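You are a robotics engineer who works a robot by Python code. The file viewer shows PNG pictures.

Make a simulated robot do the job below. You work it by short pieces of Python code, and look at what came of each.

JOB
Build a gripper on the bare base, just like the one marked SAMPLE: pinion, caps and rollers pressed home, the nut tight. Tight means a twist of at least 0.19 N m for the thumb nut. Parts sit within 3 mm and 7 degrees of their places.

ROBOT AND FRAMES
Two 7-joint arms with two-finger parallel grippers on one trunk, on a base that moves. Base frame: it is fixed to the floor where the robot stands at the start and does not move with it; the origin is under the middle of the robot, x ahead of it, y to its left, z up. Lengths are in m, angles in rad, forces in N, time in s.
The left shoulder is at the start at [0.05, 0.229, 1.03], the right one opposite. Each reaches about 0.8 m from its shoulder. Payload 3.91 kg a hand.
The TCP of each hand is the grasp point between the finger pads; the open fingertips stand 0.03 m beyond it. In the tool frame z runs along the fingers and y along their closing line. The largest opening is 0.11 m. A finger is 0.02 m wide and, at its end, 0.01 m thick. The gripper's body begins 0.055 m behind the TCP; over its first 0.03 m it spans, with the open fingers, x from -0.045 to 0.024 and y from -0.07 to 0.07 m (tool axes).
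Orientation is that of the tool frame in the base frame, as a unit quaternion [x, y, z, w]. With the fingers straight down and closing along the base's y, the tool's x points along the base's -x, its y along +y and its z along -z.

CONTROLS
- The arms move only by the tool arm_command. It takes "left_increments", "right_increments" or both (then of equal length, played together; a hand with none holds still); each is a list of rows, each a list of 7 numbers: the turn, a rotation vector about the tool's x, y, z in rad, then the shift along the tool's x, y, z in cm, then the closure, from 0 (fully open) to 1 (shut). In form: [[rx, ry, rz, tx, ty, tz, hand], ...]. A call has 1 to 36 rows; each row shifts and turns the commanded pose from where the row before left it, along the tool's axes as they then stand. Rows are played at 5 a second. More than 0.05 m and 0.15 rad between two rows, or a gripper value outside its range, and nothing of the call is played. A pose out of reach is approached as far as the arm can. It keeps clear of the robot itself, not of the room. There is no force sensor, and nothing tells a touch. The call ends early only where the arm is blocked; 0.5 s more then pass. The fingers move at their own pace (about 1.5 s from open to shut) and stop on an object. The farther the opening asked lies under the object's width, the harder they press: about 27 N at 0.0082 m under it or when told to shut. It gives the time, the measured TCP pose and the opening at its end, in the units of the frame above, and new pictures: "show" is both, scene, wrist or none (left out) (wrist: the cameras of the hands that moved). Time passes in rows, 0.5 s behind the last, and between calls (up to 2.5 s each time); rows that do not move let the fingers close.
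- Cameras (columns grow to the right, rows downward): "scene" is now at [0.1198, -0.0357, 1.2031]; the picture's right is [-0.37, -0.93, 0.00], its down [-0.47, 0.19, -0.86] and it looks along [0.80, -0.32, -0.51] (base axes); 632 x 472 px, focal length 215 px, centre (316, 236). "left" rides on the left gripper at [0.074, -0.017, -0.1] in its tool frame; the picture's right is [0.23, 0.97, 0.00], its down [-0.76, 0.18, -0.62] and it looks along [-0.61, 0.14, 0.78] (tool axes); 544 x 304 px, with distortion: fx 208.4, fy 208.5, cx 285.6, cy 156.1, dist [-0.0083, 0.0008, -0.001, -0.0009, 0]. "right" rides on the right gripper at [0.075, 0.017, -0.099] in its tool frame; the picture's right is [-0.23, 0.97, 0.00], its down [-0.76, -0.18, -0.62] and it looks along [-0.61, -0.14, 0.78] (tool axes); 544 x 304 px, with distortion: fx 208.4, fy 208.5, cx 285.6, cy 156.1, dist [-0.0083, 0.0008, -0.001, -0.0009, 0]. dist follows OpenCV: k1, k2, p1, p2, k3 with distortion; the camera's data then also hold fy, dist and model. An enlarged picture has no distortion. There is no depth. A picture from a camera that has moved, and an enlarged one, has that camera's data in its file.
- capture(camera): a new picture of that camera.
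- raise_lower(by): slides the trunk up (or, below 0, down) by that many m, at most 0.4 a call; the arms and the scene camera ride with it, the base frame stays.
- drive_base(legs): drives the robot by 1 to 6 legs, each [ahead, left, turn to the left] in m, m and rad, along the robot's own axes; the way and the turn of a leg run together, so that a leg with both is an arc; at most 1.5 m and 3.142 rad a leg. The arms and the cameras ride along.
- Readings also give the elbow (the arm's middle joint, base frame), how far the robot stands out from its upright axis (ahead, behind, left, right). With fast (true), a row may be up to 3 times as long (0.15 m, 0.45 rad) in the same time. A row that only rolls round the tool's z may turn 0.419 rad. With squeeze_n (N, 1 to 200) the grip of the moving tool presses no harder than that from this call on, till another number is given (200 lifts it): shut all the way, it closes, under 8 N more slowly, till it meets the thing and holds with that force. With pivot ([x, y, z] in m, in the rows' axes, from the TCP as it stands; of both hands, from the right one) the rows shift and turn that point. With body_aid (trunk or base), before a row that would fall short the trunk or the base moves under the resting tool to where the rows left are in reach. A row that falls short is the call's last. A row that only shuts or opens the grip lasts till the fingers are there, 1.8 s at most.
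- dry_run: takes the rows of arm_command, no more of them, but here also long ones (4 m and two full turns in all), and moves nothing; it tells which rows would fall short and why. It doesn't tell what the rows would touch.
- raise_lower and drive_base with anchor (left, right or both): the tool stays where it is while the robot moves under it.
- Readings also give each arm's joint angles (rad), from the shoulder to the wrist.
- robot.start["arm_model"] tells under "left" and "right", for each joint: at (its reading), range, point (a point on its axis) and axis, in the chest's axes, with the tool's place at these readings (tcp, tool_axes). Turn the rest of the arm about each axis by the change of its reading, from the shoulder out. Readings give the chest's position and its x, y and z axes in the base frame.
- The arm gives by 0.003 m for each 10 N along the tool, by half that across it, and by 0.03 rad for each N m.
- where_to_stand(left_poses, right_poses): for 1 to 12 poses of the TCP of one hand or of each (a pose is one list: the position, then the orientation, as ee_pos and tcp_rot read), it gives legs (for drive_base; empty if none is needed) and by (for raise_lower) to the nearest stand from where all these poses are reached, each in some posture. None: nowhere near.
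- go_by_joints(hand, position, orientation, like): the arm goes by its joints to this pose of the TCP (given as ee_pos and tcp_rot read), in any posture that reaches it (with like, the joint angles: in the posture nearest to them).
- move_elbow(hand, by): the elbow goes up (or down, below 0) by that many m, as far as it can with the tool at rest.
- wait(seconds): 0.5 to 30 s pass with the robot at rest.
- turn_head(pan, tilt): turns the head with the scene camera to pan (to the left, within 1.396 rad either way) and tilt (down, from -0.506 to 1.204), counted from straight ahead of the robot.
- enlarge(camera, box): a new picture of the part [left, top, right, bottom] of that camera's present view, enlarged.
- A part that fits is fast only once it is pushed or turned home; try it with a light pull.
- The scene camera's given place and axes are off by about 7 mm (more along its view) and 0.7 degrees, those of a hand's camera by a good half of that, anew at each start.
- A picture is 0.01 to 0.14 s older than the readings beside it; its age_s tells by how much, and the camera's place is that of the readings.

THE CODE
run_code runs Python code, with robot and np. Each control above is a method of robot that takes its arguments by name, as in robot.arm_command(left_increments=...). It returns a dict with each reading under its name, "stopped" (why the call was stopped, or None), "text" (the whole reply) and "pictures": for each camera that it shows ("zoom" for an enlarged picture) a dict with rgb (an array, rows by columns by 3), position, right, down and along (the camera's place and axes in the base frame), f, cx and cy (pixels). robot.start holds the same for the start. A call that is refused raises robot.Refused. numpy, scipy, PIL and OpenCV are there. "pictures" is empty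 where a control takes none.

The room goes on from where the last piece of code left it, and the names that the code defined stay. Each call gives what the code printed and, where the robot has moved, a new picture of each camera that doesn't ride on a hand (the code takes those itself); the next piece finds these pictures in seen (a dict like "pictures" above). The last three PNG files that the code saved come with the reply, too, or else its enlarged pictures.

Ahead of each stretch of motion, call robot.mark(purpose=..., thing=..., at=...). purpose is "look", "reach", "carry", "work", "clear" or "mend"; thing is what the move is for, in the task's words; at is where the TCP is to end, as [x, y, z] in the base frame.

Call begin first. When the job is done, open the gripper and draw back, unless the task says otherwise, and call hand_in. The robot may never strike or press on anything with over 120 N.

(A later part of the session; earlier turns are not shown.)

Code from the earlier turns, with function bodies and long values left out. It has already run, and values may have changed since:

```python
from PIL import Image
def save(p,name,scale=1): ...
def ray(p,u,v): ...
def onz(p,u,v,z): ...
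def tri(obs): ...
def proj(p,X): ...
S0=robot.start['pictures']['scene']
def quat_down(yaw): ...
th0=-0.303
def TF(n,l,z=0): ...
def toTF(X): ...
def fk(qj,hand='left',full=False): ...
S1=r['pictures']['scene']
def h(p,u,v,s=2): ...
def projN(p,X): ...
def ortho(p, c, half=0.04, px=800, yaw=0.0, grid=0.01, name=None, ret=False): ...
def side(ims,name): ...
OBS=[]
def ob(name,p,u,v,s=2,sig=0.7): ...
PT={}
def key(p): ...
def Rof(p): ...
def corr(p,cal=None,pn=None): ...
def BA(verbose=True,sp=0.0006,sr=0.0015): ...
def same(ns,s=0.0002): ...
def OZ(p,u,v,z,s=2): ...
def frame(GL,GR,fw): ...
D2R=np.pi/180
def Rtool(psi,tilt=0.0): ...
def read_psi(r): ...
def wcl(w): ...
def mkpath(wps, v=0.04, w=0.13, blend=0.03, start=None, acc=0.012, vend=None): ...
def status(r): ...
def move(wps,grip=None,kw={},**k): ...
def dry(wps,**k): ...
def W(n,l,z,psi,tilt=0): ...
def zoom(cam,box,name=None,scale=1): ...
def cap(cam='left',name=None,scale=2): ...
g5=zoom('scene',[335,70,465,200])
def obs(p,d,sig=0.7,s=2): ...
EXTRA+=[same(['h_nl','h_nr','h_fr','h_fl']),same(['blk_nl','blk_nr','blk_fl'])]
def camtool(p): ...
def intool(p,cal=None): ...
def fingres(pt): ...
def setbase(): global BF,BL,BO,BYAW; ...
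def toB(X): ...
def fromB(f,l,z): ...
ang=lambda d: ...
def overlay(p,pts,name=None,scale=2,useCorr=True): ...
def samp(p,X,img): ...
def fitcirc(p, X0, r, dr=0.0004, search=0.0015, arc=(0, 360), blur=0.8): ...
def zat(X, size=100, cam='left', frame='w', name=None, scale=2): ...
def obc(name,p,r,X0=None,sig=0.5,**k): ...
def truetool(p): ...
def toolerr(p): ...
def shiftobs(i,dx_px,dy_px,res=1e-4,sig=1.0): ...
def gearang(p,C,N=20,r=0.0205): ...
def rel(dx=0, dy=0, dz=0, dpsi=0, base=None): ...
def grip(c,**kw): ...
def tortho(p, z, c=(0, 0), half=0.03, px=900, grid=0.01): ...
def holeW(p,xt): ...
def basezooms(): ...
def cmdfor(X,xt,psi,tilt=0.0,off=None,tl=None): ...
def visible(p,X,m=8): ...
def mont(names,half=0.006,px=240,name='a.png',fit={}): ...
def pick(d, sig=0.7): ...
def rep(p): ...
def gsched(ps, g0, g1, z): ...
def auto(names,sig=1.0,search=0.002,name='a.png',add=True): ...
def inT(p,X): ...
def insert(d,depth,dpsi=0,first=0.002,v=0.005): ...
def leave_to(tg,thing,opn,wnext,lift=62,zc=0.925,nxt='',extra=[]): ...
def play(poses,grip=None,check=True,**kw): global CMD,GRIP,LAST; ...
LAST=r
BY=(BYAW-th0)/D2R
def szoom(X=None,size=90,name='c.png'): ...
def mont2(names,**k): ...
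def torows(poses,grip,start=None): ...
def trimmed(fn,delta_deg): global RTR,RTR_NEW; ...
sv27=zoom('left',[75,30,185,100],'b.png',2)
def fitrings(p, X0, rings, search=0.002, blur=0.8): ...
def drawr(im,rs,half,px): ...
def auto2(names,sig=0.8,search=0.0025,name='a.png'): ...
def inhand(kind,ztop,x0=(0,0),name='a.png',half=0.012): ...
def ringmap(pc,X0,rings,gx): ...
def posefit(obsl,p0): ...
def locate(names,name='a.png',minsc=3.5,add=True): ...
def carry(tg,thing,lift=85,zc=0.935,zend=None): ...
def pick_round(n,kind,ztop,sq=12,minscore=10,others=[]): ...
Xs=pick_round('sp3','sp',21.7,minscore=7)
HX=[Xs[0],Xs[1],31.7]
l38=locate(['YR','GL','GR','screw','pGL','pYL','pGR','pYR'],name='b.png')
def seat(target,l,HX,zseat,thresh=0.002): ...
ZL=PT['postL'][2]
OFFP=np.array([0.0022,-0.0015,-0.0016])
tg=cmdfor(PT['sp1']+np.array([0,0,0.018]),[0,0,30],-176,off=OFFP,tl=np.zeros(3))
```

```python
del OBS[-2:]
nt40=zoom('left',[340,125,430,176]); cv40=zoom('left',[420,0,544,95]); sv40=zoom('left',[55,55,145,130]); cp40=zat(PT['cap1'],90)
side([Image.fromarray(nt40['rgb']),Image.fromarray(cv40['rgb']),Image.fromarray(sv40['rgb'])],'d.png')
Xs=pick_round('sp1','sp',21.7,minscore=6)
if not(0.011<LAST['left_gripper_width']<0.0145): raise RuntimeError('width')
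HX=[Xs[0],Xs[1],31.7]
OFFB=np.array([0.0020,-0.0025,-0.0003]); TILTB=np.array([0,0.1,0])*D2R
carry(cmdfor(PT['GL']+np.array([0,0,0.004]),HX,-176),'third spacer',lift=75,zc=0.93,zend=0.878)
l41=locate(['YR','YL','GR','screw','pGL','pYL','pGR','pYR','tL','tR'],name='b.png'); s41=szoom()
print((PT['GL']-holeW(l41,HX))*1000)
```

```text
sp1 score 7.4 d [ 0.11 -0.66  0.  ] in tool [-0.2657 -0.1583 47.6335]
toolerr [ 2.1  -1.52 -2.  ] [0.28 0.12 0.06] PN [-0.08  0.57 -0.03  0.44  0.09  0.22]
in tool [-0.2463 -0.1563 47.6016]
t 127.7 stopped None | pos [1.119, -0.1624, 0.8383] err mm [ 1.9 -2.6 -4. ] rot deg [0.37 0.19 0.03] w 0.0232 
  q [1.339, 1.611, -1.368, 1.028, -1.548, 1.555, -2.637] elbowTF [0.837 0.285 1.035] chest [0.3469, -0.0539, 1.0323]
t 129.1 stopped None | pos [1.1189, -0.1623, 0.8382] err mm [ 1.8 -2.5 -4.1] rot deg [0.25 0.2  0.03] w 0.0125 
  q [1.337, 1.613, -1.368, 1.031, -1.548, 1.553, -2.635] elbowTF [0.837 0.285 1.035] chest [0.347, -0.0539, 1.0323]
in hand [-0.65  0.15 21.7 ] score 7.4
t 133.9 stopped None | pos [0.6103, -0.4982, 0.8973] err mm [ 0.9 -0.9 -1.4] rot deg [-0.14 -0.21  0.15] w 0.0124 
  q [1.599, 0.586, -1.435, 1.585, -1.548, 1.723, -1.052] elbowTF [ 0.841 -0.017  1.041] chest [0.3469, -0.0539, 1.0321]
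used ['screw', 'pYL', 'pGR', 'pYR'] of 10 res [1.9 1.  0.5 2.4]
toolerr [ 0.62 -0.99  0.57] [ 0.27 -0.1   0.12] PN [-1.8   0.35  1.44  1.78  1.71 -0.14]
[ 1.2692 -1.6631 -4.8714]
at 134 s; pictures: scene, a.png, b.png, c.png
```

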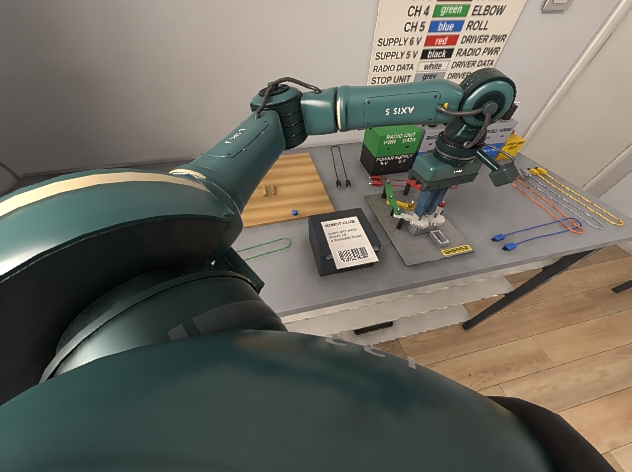

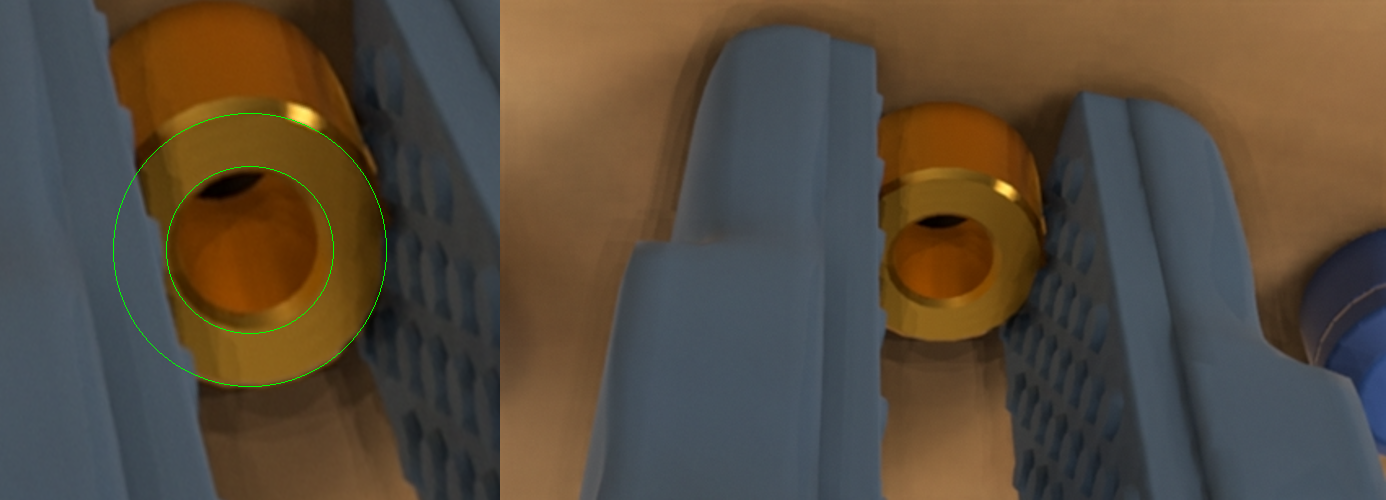

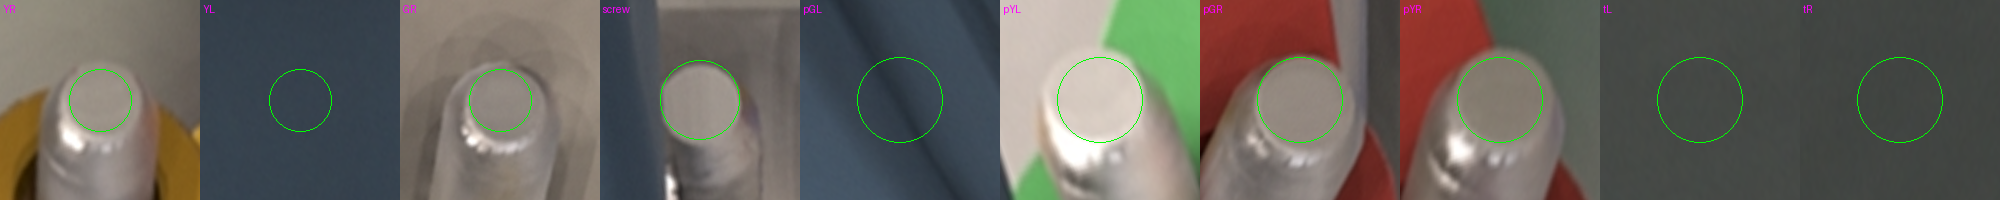

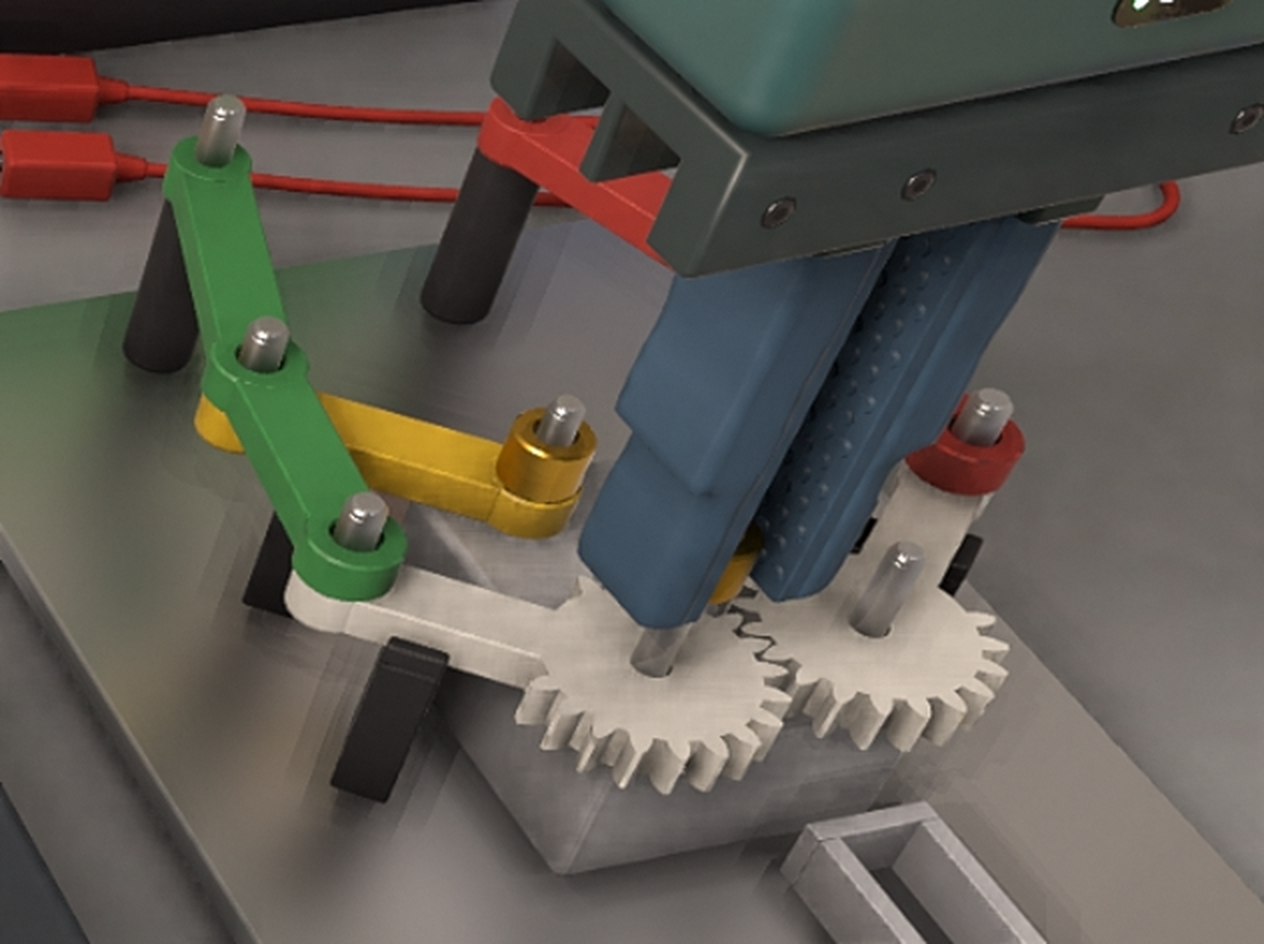

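```python
del OBS[-4:]
mont2(['YR','GR','screw','pYL','pGR','pYR','h_fr','h_nr','h_nl','h_fl'],half=0.006,px=300)
save(l41,'b.png',2)
```

```text
at 134 s; pictures: a.png, b.png
```

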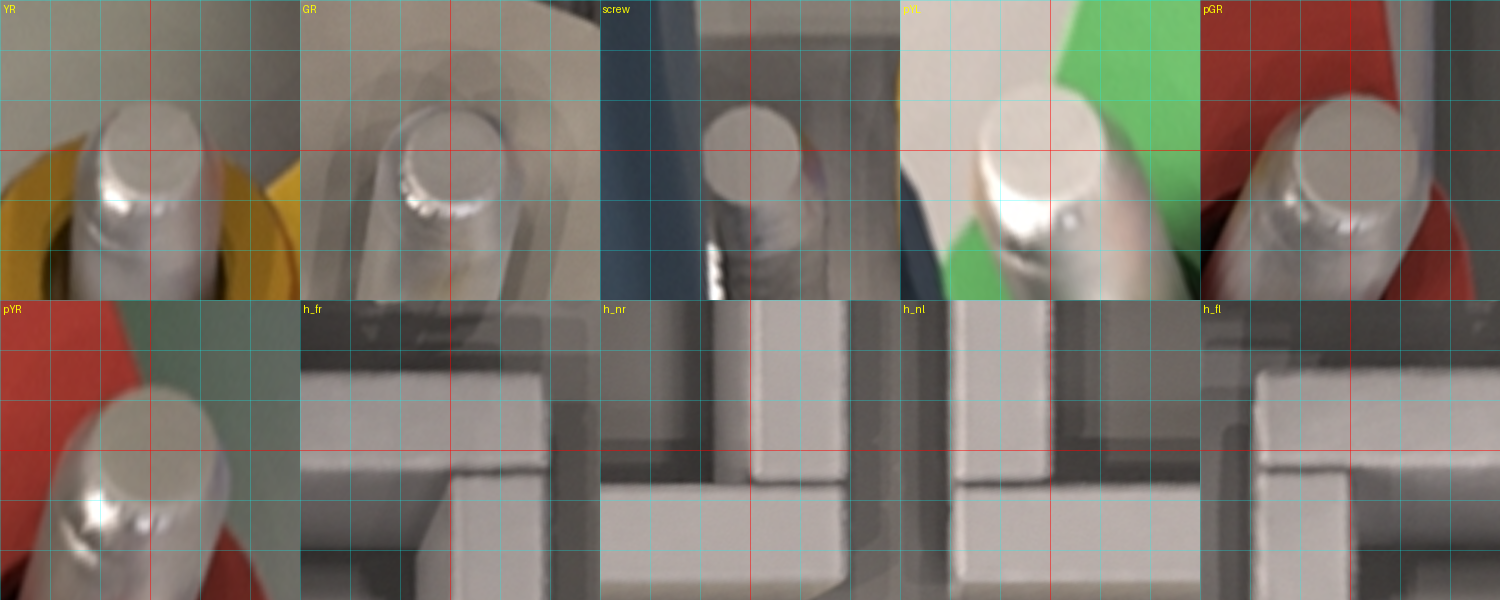

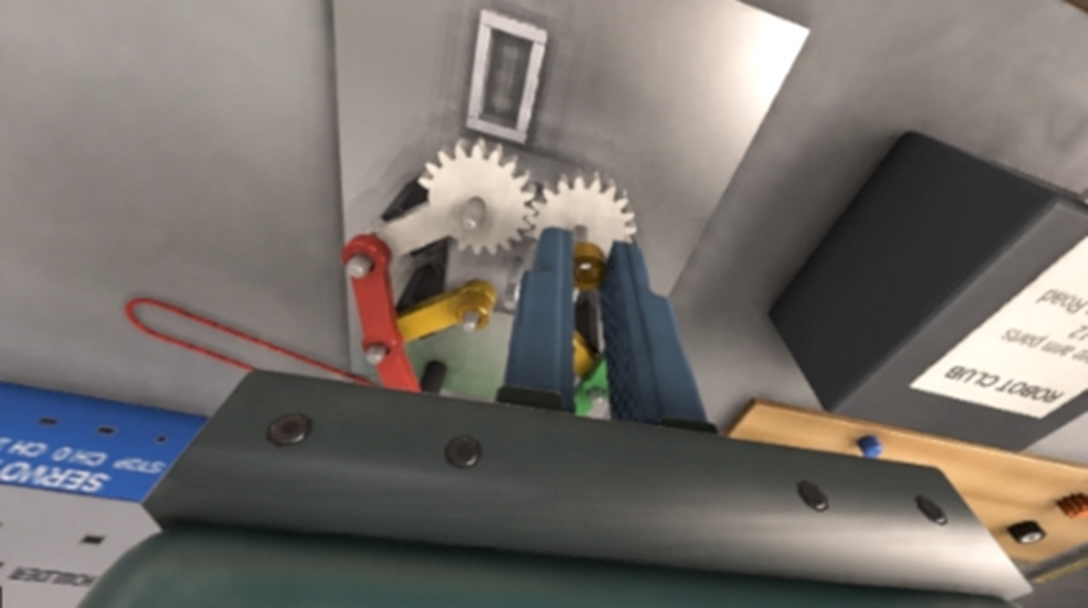

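```python
pick(dict(YR=(151,152),GR=(457,156),screw=(751,155),pYL=(1042,142),pGR=(1355,153),pYR=(159,445),h_fr=(451,471),h_nr=(751,483),h_nl=(1052,484),h_fl=(1351,468)),0.7)
sd=BA(False); setbase(); ZL=PT['postL'][2]; rep(l41)
print((PT['GL']-holeW(l41,HX))*1000)
seat(PT['GL'],l41,HX,ZL)
g42=zoom('left',[245,95,345,152],'a.png',2); s42=szoom()
```

```text
toolerr [ 1.8  -1.3  -0.81] [ 0.14 -0.22  0.11] PN [-0.85  0.26 -0.1  -0.37 -0.5  -0.23]
[ 0.0597 -1.3732 -3.3477]
t 135.5 stopped None | pos [0.6109, -0.5011, 0.8784] err mm [ 1.4 -2.4 -0.7] rot deg [-0.14 -0.21  0.15] w 0.0124 
  q [1.566, 0.586, -1.45, 1.587, -1.576, 1.689, -1.056] elbowTF [ 0.842 -0.016  1.033] chest [0.3469, -0.0539, 1.0321]
at 136 s; pictures: scene, a.png, c.png
```

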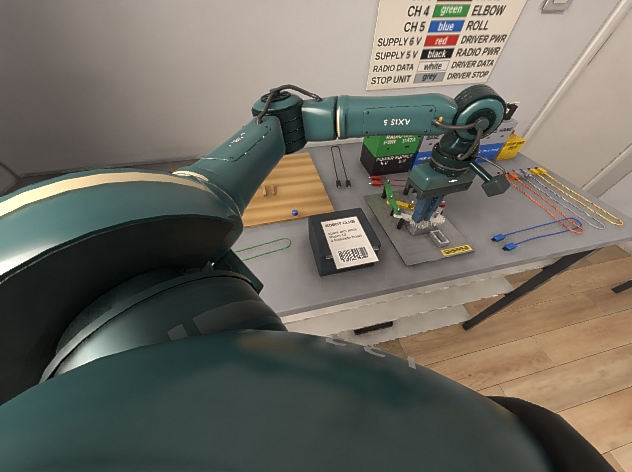

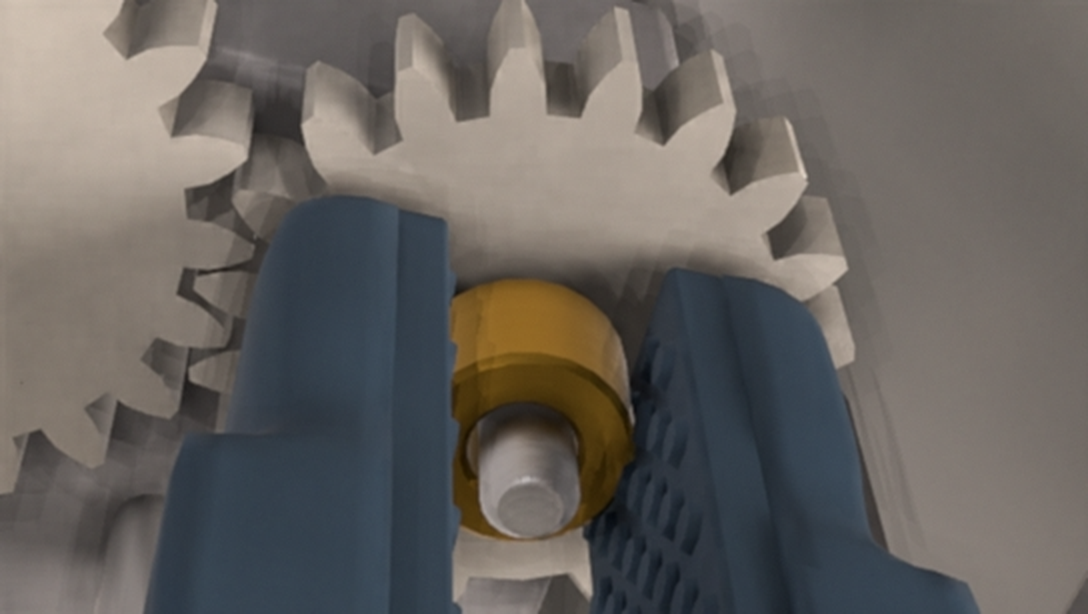

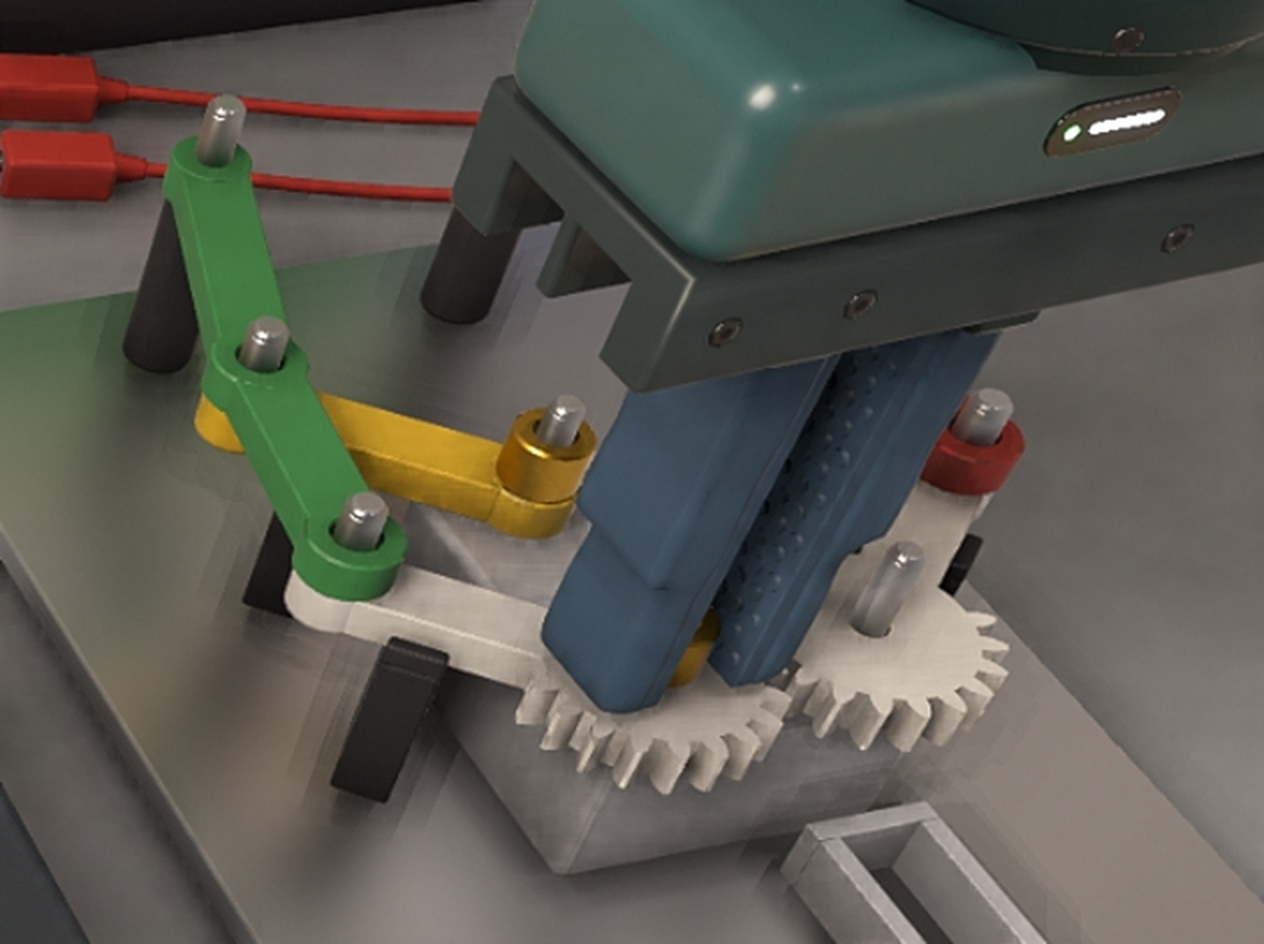

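```python
X,e=tri([h(corr(g5),13,125),h(corr(S1),819,361),(corr(S0),368,163.5)]); print('poster',toTF(X),e)
OFFP=np.array([0.0021,-0.0015,-0.002])
tg=cmdfor(PT['sp2']+np.array([0,0,0.016]),[0,0,30],-180,off=OFFP,tl=np.zeros(3))
leave_to(tg,'third spacer',0.0205,0.0205,lift=55,zc=0.905,nxt='fourth spacer')
l43=cap('left','b.png'); s43=zoom('scene',[160,40,320,200],'c.png',2)
auto2(['sp2']); posefit([OBS[-1]],l43); rep(l43); print(inT(l43,PT['sp2']),inT(l43,PT['cap3']))
sv43=zat(PT['servoshaft']-np.array([0,0,0.012]),110)
```

```text
poster [ 1.2559 -0.3545  0.9636] [np.float64(0.005789719742467732), np.float64(0.0021988012624664962), np.float64(0.006448420862592132)]
t 136.1 stopped None | pos [0.6109, -0.5011, 0.8784] err mm [ 1.4 -2.4 -0.7] rot deg [-0.14 -0.21  0.15] w 0.0203 
  q [1.566, 0.588, -1.45, 1.587, -1.576, 1.689, -1.056] elbowTF [ 0.842 -0.016  1.033] chest [0.3469, -0.0539, 1.0321]
21 rows: every row is in reach
t 140.9 stopped None | pos [1.1212, -0.2338, 0.8644] err mm [ 1.9 -1.7 -2.3] rot deg [-0.11  0.02  0.23] w 0.0203 
  q [1.464, 1.4, -1.332, 0.853, -1.67, 1.658, -2.676] elbowTF [0.864 0.228 1.032] chest [0.3469, -0.0539, 1.0322]
sp2 score 7.0 d [-0.57 -0.28  0.  ]
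toolerr [ 2.22 -1.31 -2.98] [-0.   -0.07  0.21] PN [ 0.38  0.24  0.19  0.2  -0.41  0.12]
[ 0.1132 -0.2304 45.0205] [ 5.9195 31.4572 43.9171]
at 141 s; pictures: scene, b.png, c.png, a.png
```

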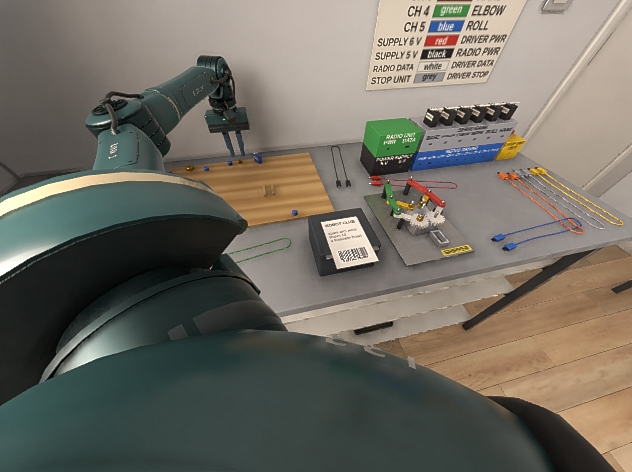

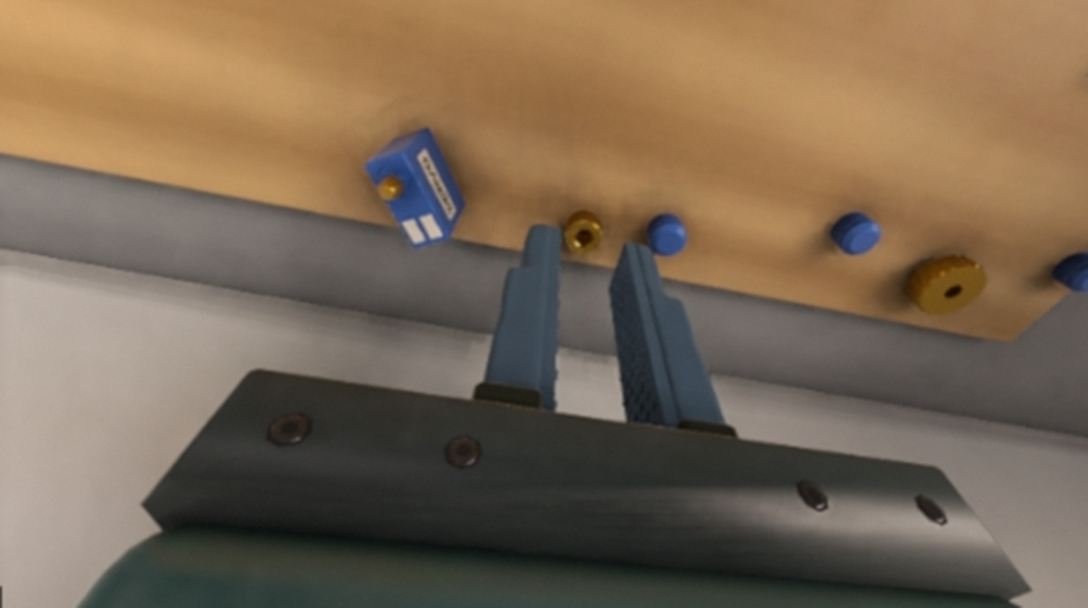

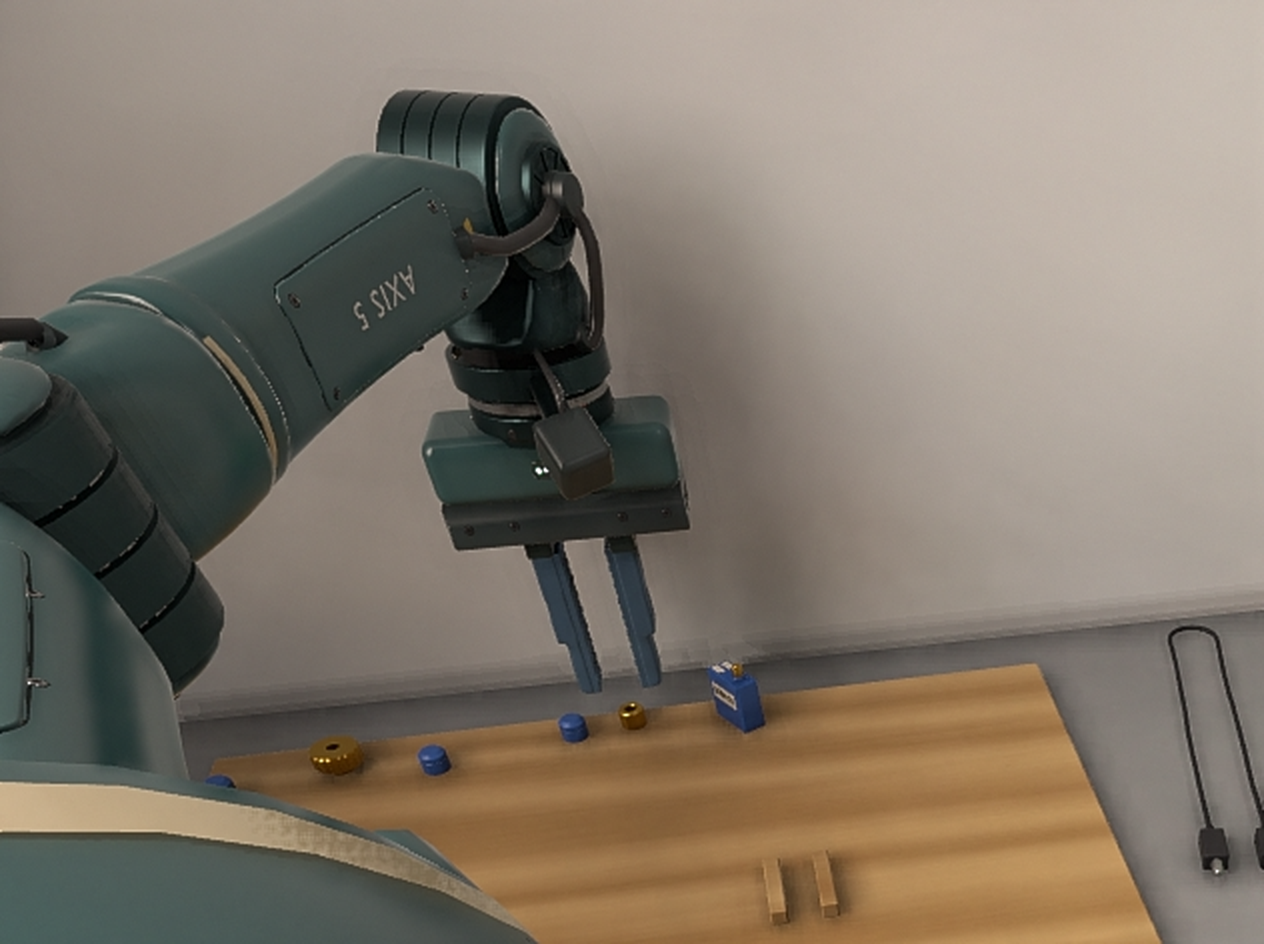

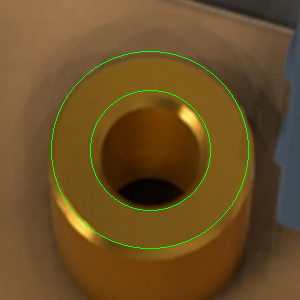

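```python
cp43=zat(PT['cap3'],90); cp43b=zat(PT['cap2'],90); nt43=zat(PT['nut'],90)
m=inT(l43,PT['sp2']); move([rel(m[0],m[1],-(m[2]-22.0))],v=0.012,acc=0.005,vend=0.004)
grip(1.0,squeeze_n=12); Xs=inhand('sp',21.7,name='b.png')[0]
if not(0.011<LAST['left_gripper_width']<0.0145): raise RuntimeError('width')
HX=[Xs[0],Xs[1],31.7]
OFFB=np.array([0.0019,-0.0020,-0.0008]); TILTB=np.array([0.1,-0.1,0])*D2R
carry(cmdfor(PT['GR']+np.array([0,0,0.004]),HX,-180),'fourth spacer',lift=62,zc=0.93,zend=0.878)
l44=cap('left'); s44=szoom()
mont2(['YL','GL','screw','pGL','pYL','pGR','pYR','h_fr','h_nr','h_nl'],half=0.006,px=300)
```

```text
t 142.0 stopped None | pos [1.1213, -0.234, 0.8404] err mm [ 2.2 -1.7 -3.2] rot deg [-0.11  0.02  0.23] w 0.0203 
  q [1.401, 1.403, -1.347, 0.857, -1.627, 1.593, -2.672] elbowTF [0.865 0.229 1.026] chest [0.347, -0.0539, 1.0322]
t 143.0 stopped None | pos [1.1213, -0.234, 0.8404] err mm [ 2.2 -1.7 -3.2] rot deg [-0.11  0.02  0.23] w 0.0134 
  q [1.401, 1.403, -1.347, 0.857, -1.627, 1.593, -2.672] elbowTF [0.865 0.229 1.026] chest [0.3469, -0.0539, 1.0322]
in hand [ 0.35 -0.07 21.7 ] score 6.5
t 147.6 stopped None | pos [0.6006, -0.5394, 0.8982] err mm [ 1.4 -2.6 -1.1] rot deg [-0.11  0.02  0.23] w 0.0134 
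  q [1.59, 0.459, -1.426, 1.377, -1.585, 1.723, -1.206] elbowTF [ 0.821 -0.051  1.043] chest [0.3474, -0.0556, 1.0341]
at 148 s; pictures: scene, b.png, c.png, a.png
```

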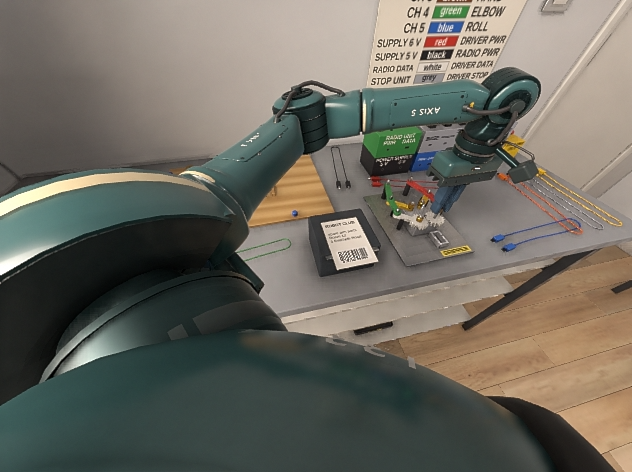

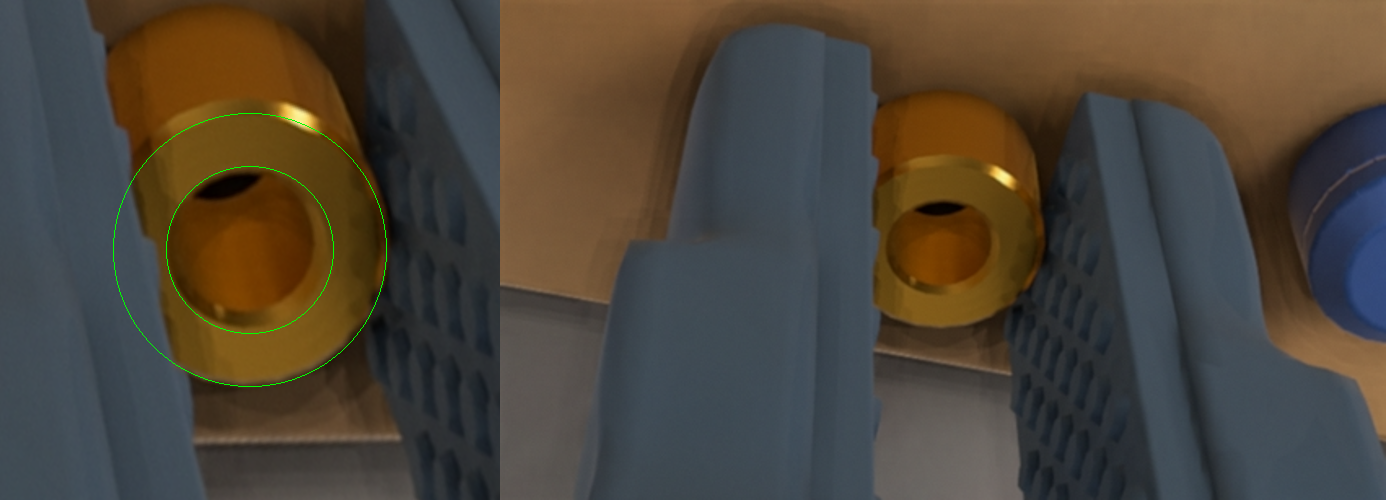

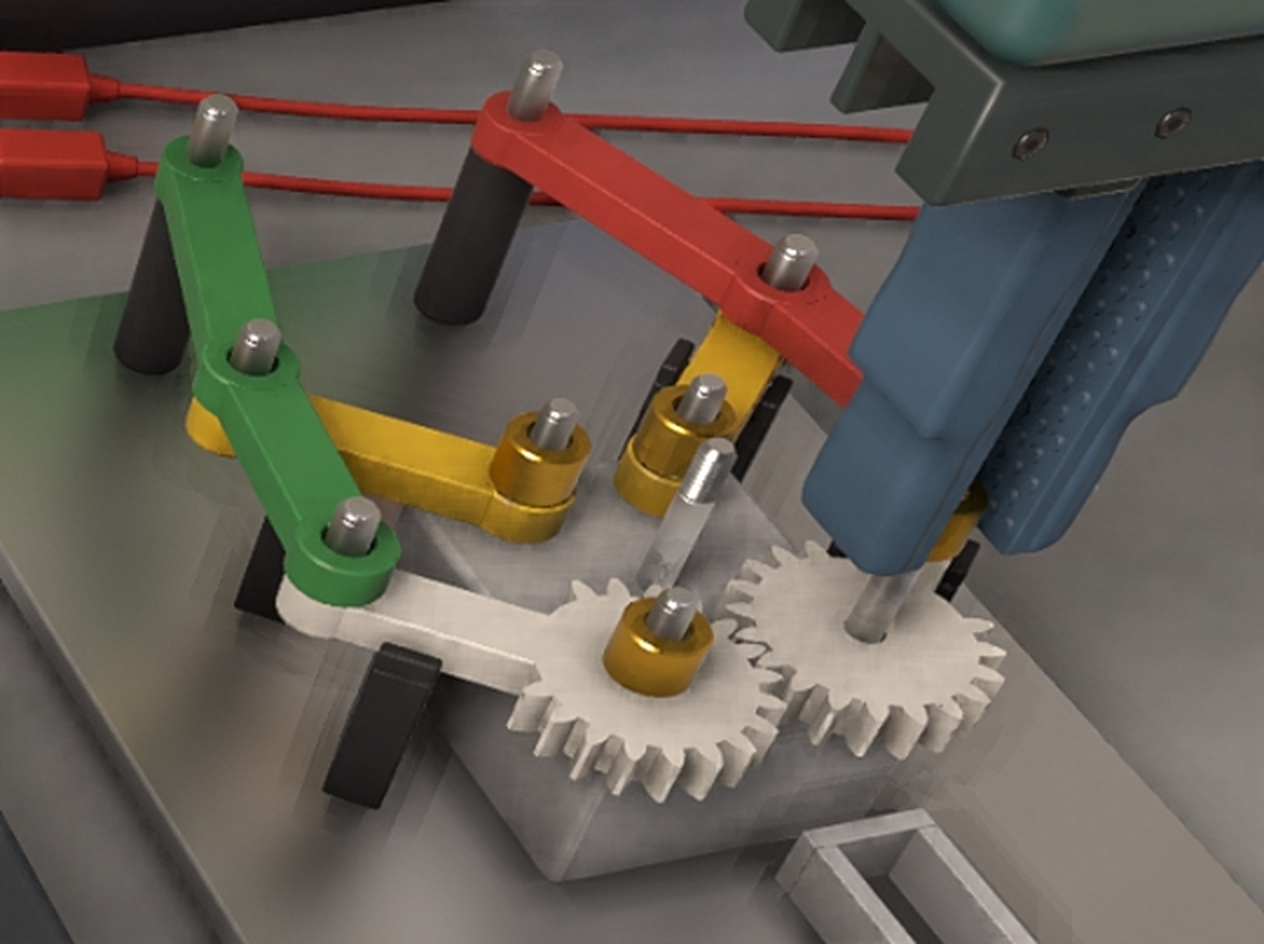

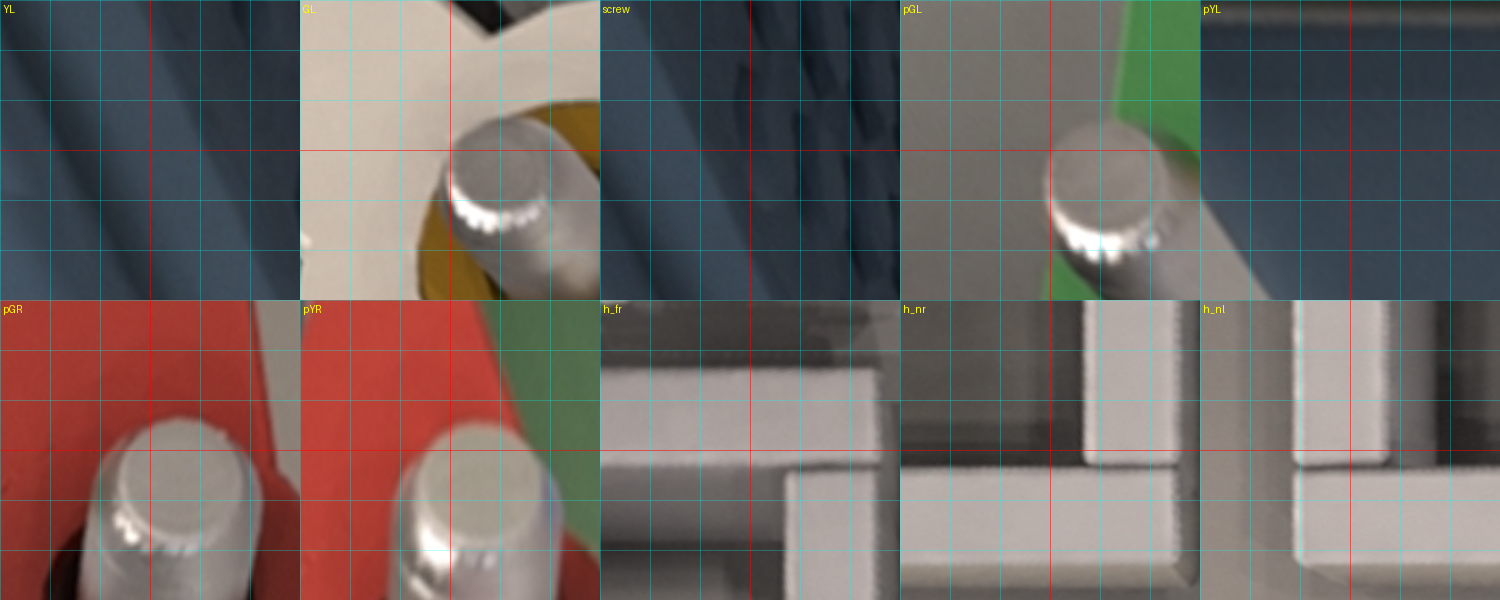

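```python
pick(dict(GL=(497,165),pGL=(1107,177),pGR=(181,477),pYR=(479,483),h_fr=(784,466),h_nr=(1084,465),h_nl=(1389,466)),0.7)
sd=BA(False); setbase(); ZL=PT['postL'][2]; rep(l44)
print((PT['GR']-holeW(l44,HX))*1000)
seat(PT['GR'],l44,HX,ZL)
g45=zoom('left',[245,95,345,152],'a.png',2); s45=szoom()
zs_=0.8345
side([ortho(corr(p),np.r_[PT['servoshaft'][:2],zs_],0.03,500,th0) for p in (sv27,sv40,sv43)],'b.png')
for n in ('h_nl','h_nr','h_fr','h_fl'): print(n,toB(PT[n]))
print(PT['servoshaft'])
```

```text
toolerr [ 1.99 -2.74 -0.52] [ 0.02 -0.15  0.13] PN [ 0.36  1.01  0.65  0.46 -2.2   0.65]
[-0.1606  0.717  -4.3303]
t 149.1 stopped None | pos [0.6, -0.5401, 0.8783] err mm [ 1.  -4.  -0.4] rot deg [-0.11  0.02  0.23] w 0.0134 
  q [1.559, 0.464, -1.44, 1.388, -1.606, 1.689, -1.203] elbowTF [ 0.821 -0.049  1.032] chest [0.3473, -0.0555, 1.0341]
h_nl [-53.2561 -12.6212 819.8445]
h_nr [-53.215  -27.8282 819.9726]
h_fr [-22.4256 -27.7559 819.9158]
h_fl [-22.49   -12.4397 819.831 ]
[ 1.089  -0.2893  0.8443]
at 149 s; pictures: scene, a.png, c.png, b.png
```

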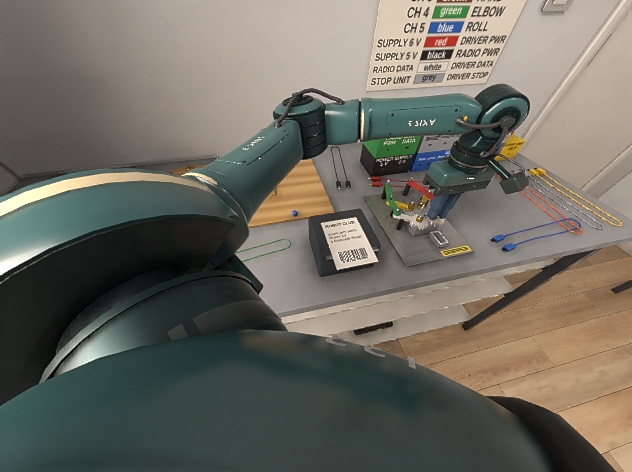

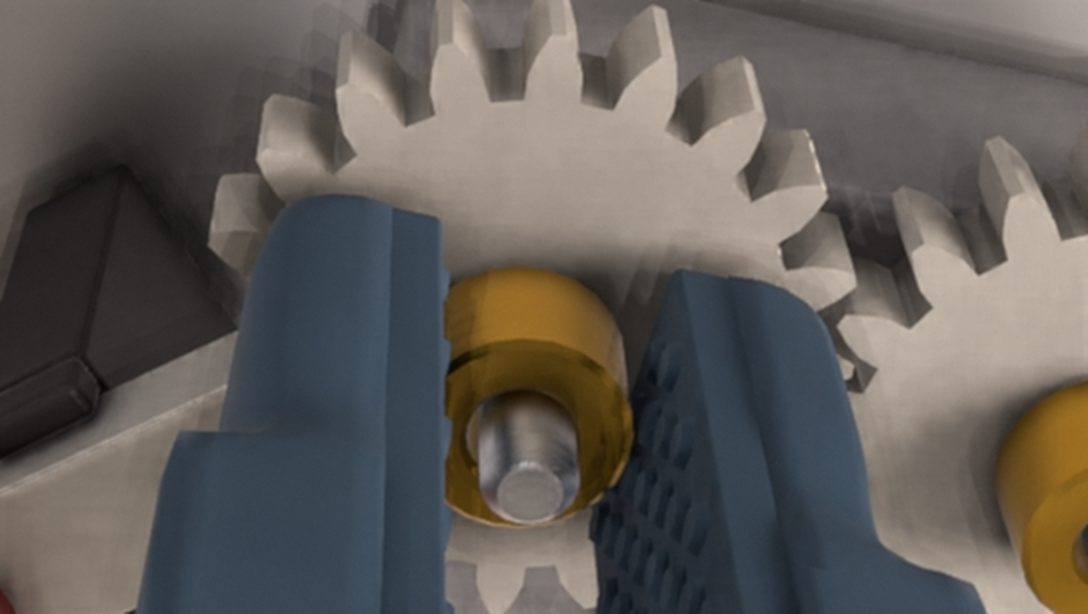

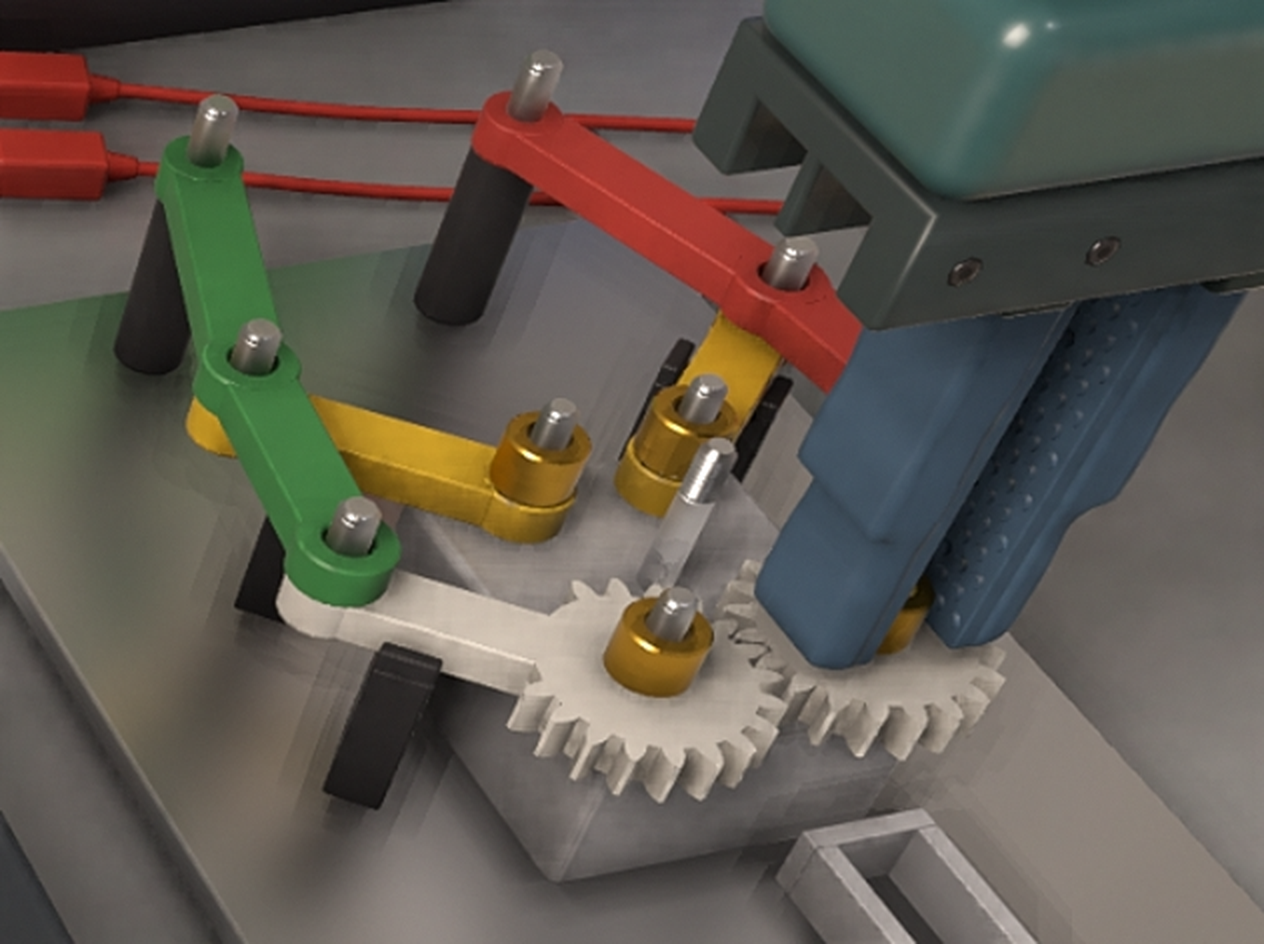

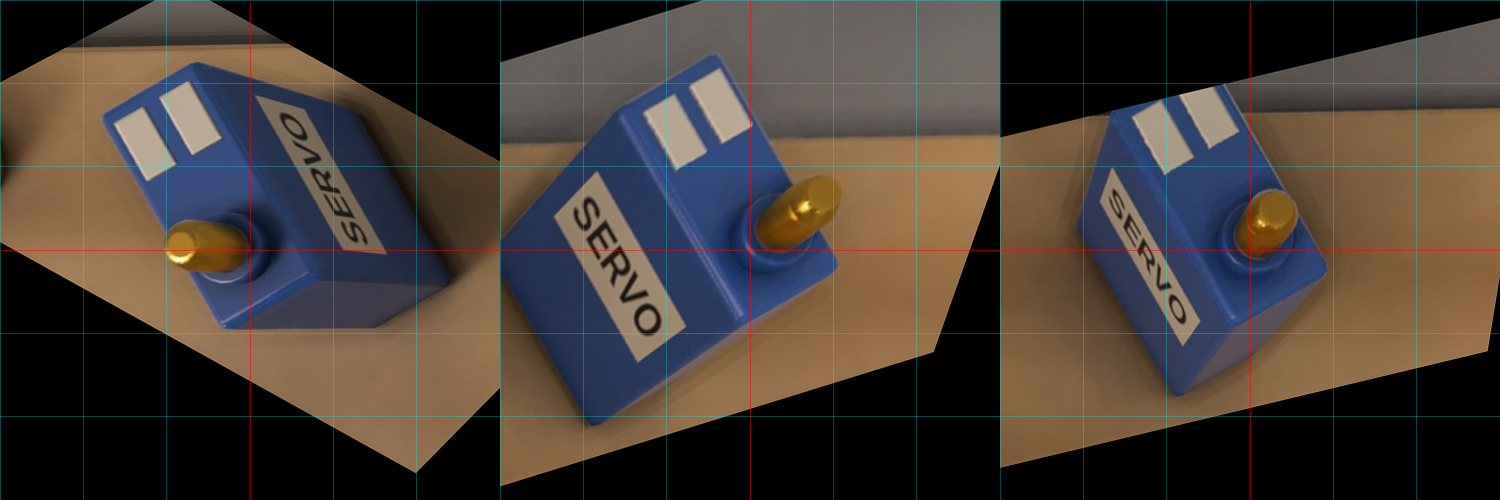

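```python
def opt(p,c,half,px,yaw,u,v):  # pixel in an ortho picture -> pixel in p
    k=2*half/px; X=np.array(c)+(u+0.5-px/2)*k*np.array([np.sin(yaw),-np.cos(yaw),0])-(v+0.5-px/2)*k*np.array([np.cos(yaw),np.sin(yaw),0]); return projN(corr(p),X)
c=np.r_[PT['servoshaft'][:2],zs_]
for n,L_ in dict(svA=[(sv27,147,181),(sv40,177,170),(sv43,165,175)],svB=[(sv27,221,137),(sv40,253,126),(sv43,239,131)]).items():
    for p,u,v in L_: OBS.append((n,p,*opt(p,c,0.03,500,th0,u,v),1.0))
for p,u,v in [(sv40,323,192),(sv43,274,207)]: OBS.append(('servoshaft',p,*opt(p,c,0.03,500,th0,u,v),1.0))
EXTRA.append(same(['svA','svB'],0.0001))
sd=BA(False); print(PT['svA'],PT['svB'],PT['servoshaft'])
zs_=PT['svA'][2]-0.0001; ysv=th0+(-150)*D2R
c=np.r_[PT['servoshaft'][:2],zs_]-0.007*np.array([np.cos(ysv),np.sin(ysv),0])
side([ortho(corr(p),c,0.02,600,ysv,grid=0.005) for p in (sv27,sv40,sv43)],'b.png')
```

```text
[ 1.0996 -0.2818  0.8366] [ 1.102  -0.2917  0.8367] [ 1.0891 -0.2893  0.8443]
at 149 s; pictures: b.png
```

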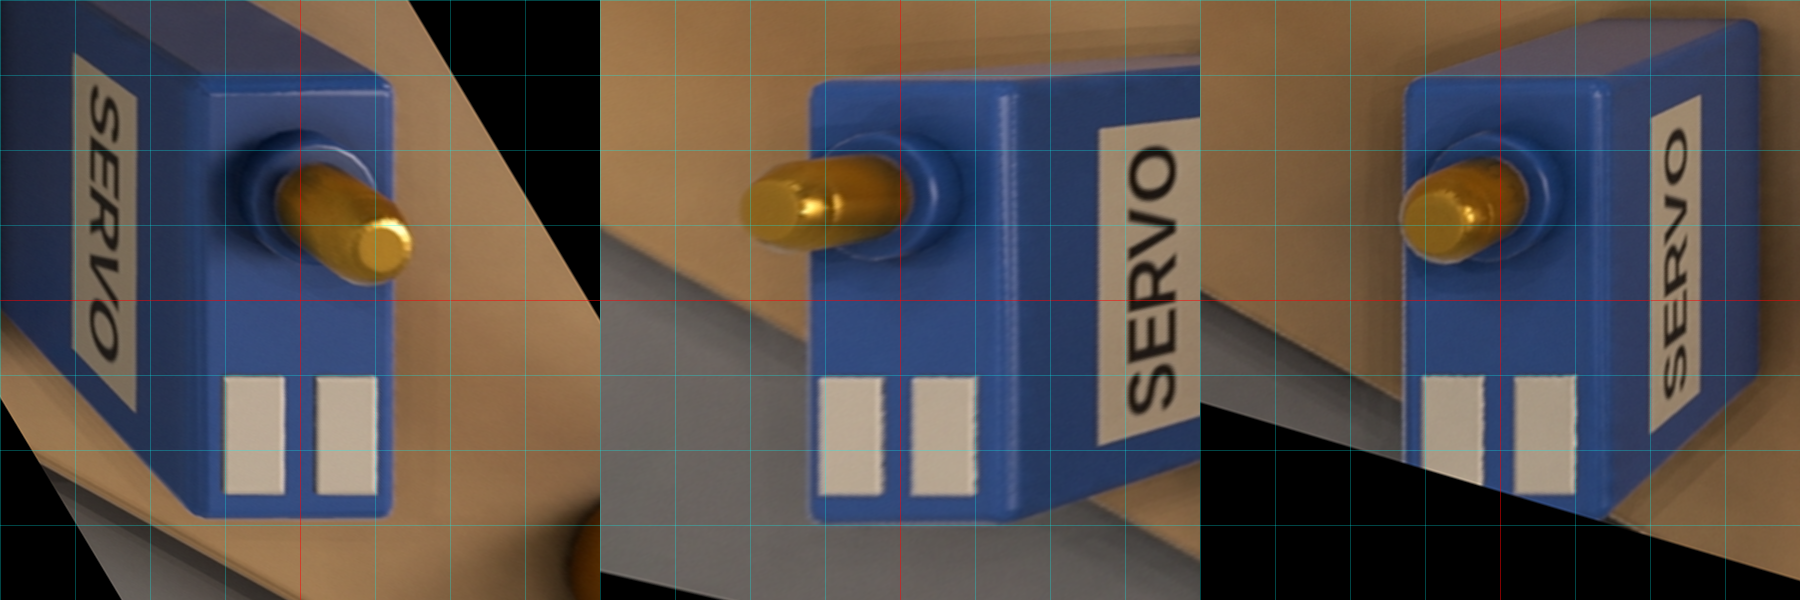

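```python
PT['svC']=c.copy(); SVC=c.copy(); del PT['svC']
tg=cmdfor(SVC+np.array([0,0,0.013]),[-2,0,30],-150,off=OFFP,tl=np.zeros(3))
leave_to(tg,'fourth spacer',0.0205,0.026,lift=55,zc=0.93,nxt='servo')
l46=cap('left','b.png'); s46=szoom(); g46=zoom('left',[245,85,345,160])
xt=inT(g46,SVC); print(xt); tortho(g46,xt[2],(0,0),0.02,800,grid=0.005).save('a.png')
```

```text
t 149.7 stopped None | pos [0.6009, -0.5394, 0.8774] err mm [ 1.9 -3.3 -1.3] rot deg [-0.1   0.13  0.23] w 0.0202 
  q [1.557, 0.466, -1.44, 1.388, -1.606, 1.688, -1.203] elbowTF [ 0.821 -0.049  1.032] chest [0.3474, -0.0555, 1.0341]
20 rows: every row is in reach
t 154.1 stopped None | pos [1.0933, -0.2899, 0.8797] err mm [ 1.5 -3.2 -1.8] rot deg [-0.  -0.   0.1] w 0.0264 
  q [1.571, 1.307, -1.421, 0.883, -1.667, 1.688, -2.028] elbowTF [0.874 0.2   1.035] chest [0.3475, -0.0549, 1.0326]
[-1.5045  1.0326 44.3511]
at 154 s; pictures: scene, b.png, c.png, a.png
```

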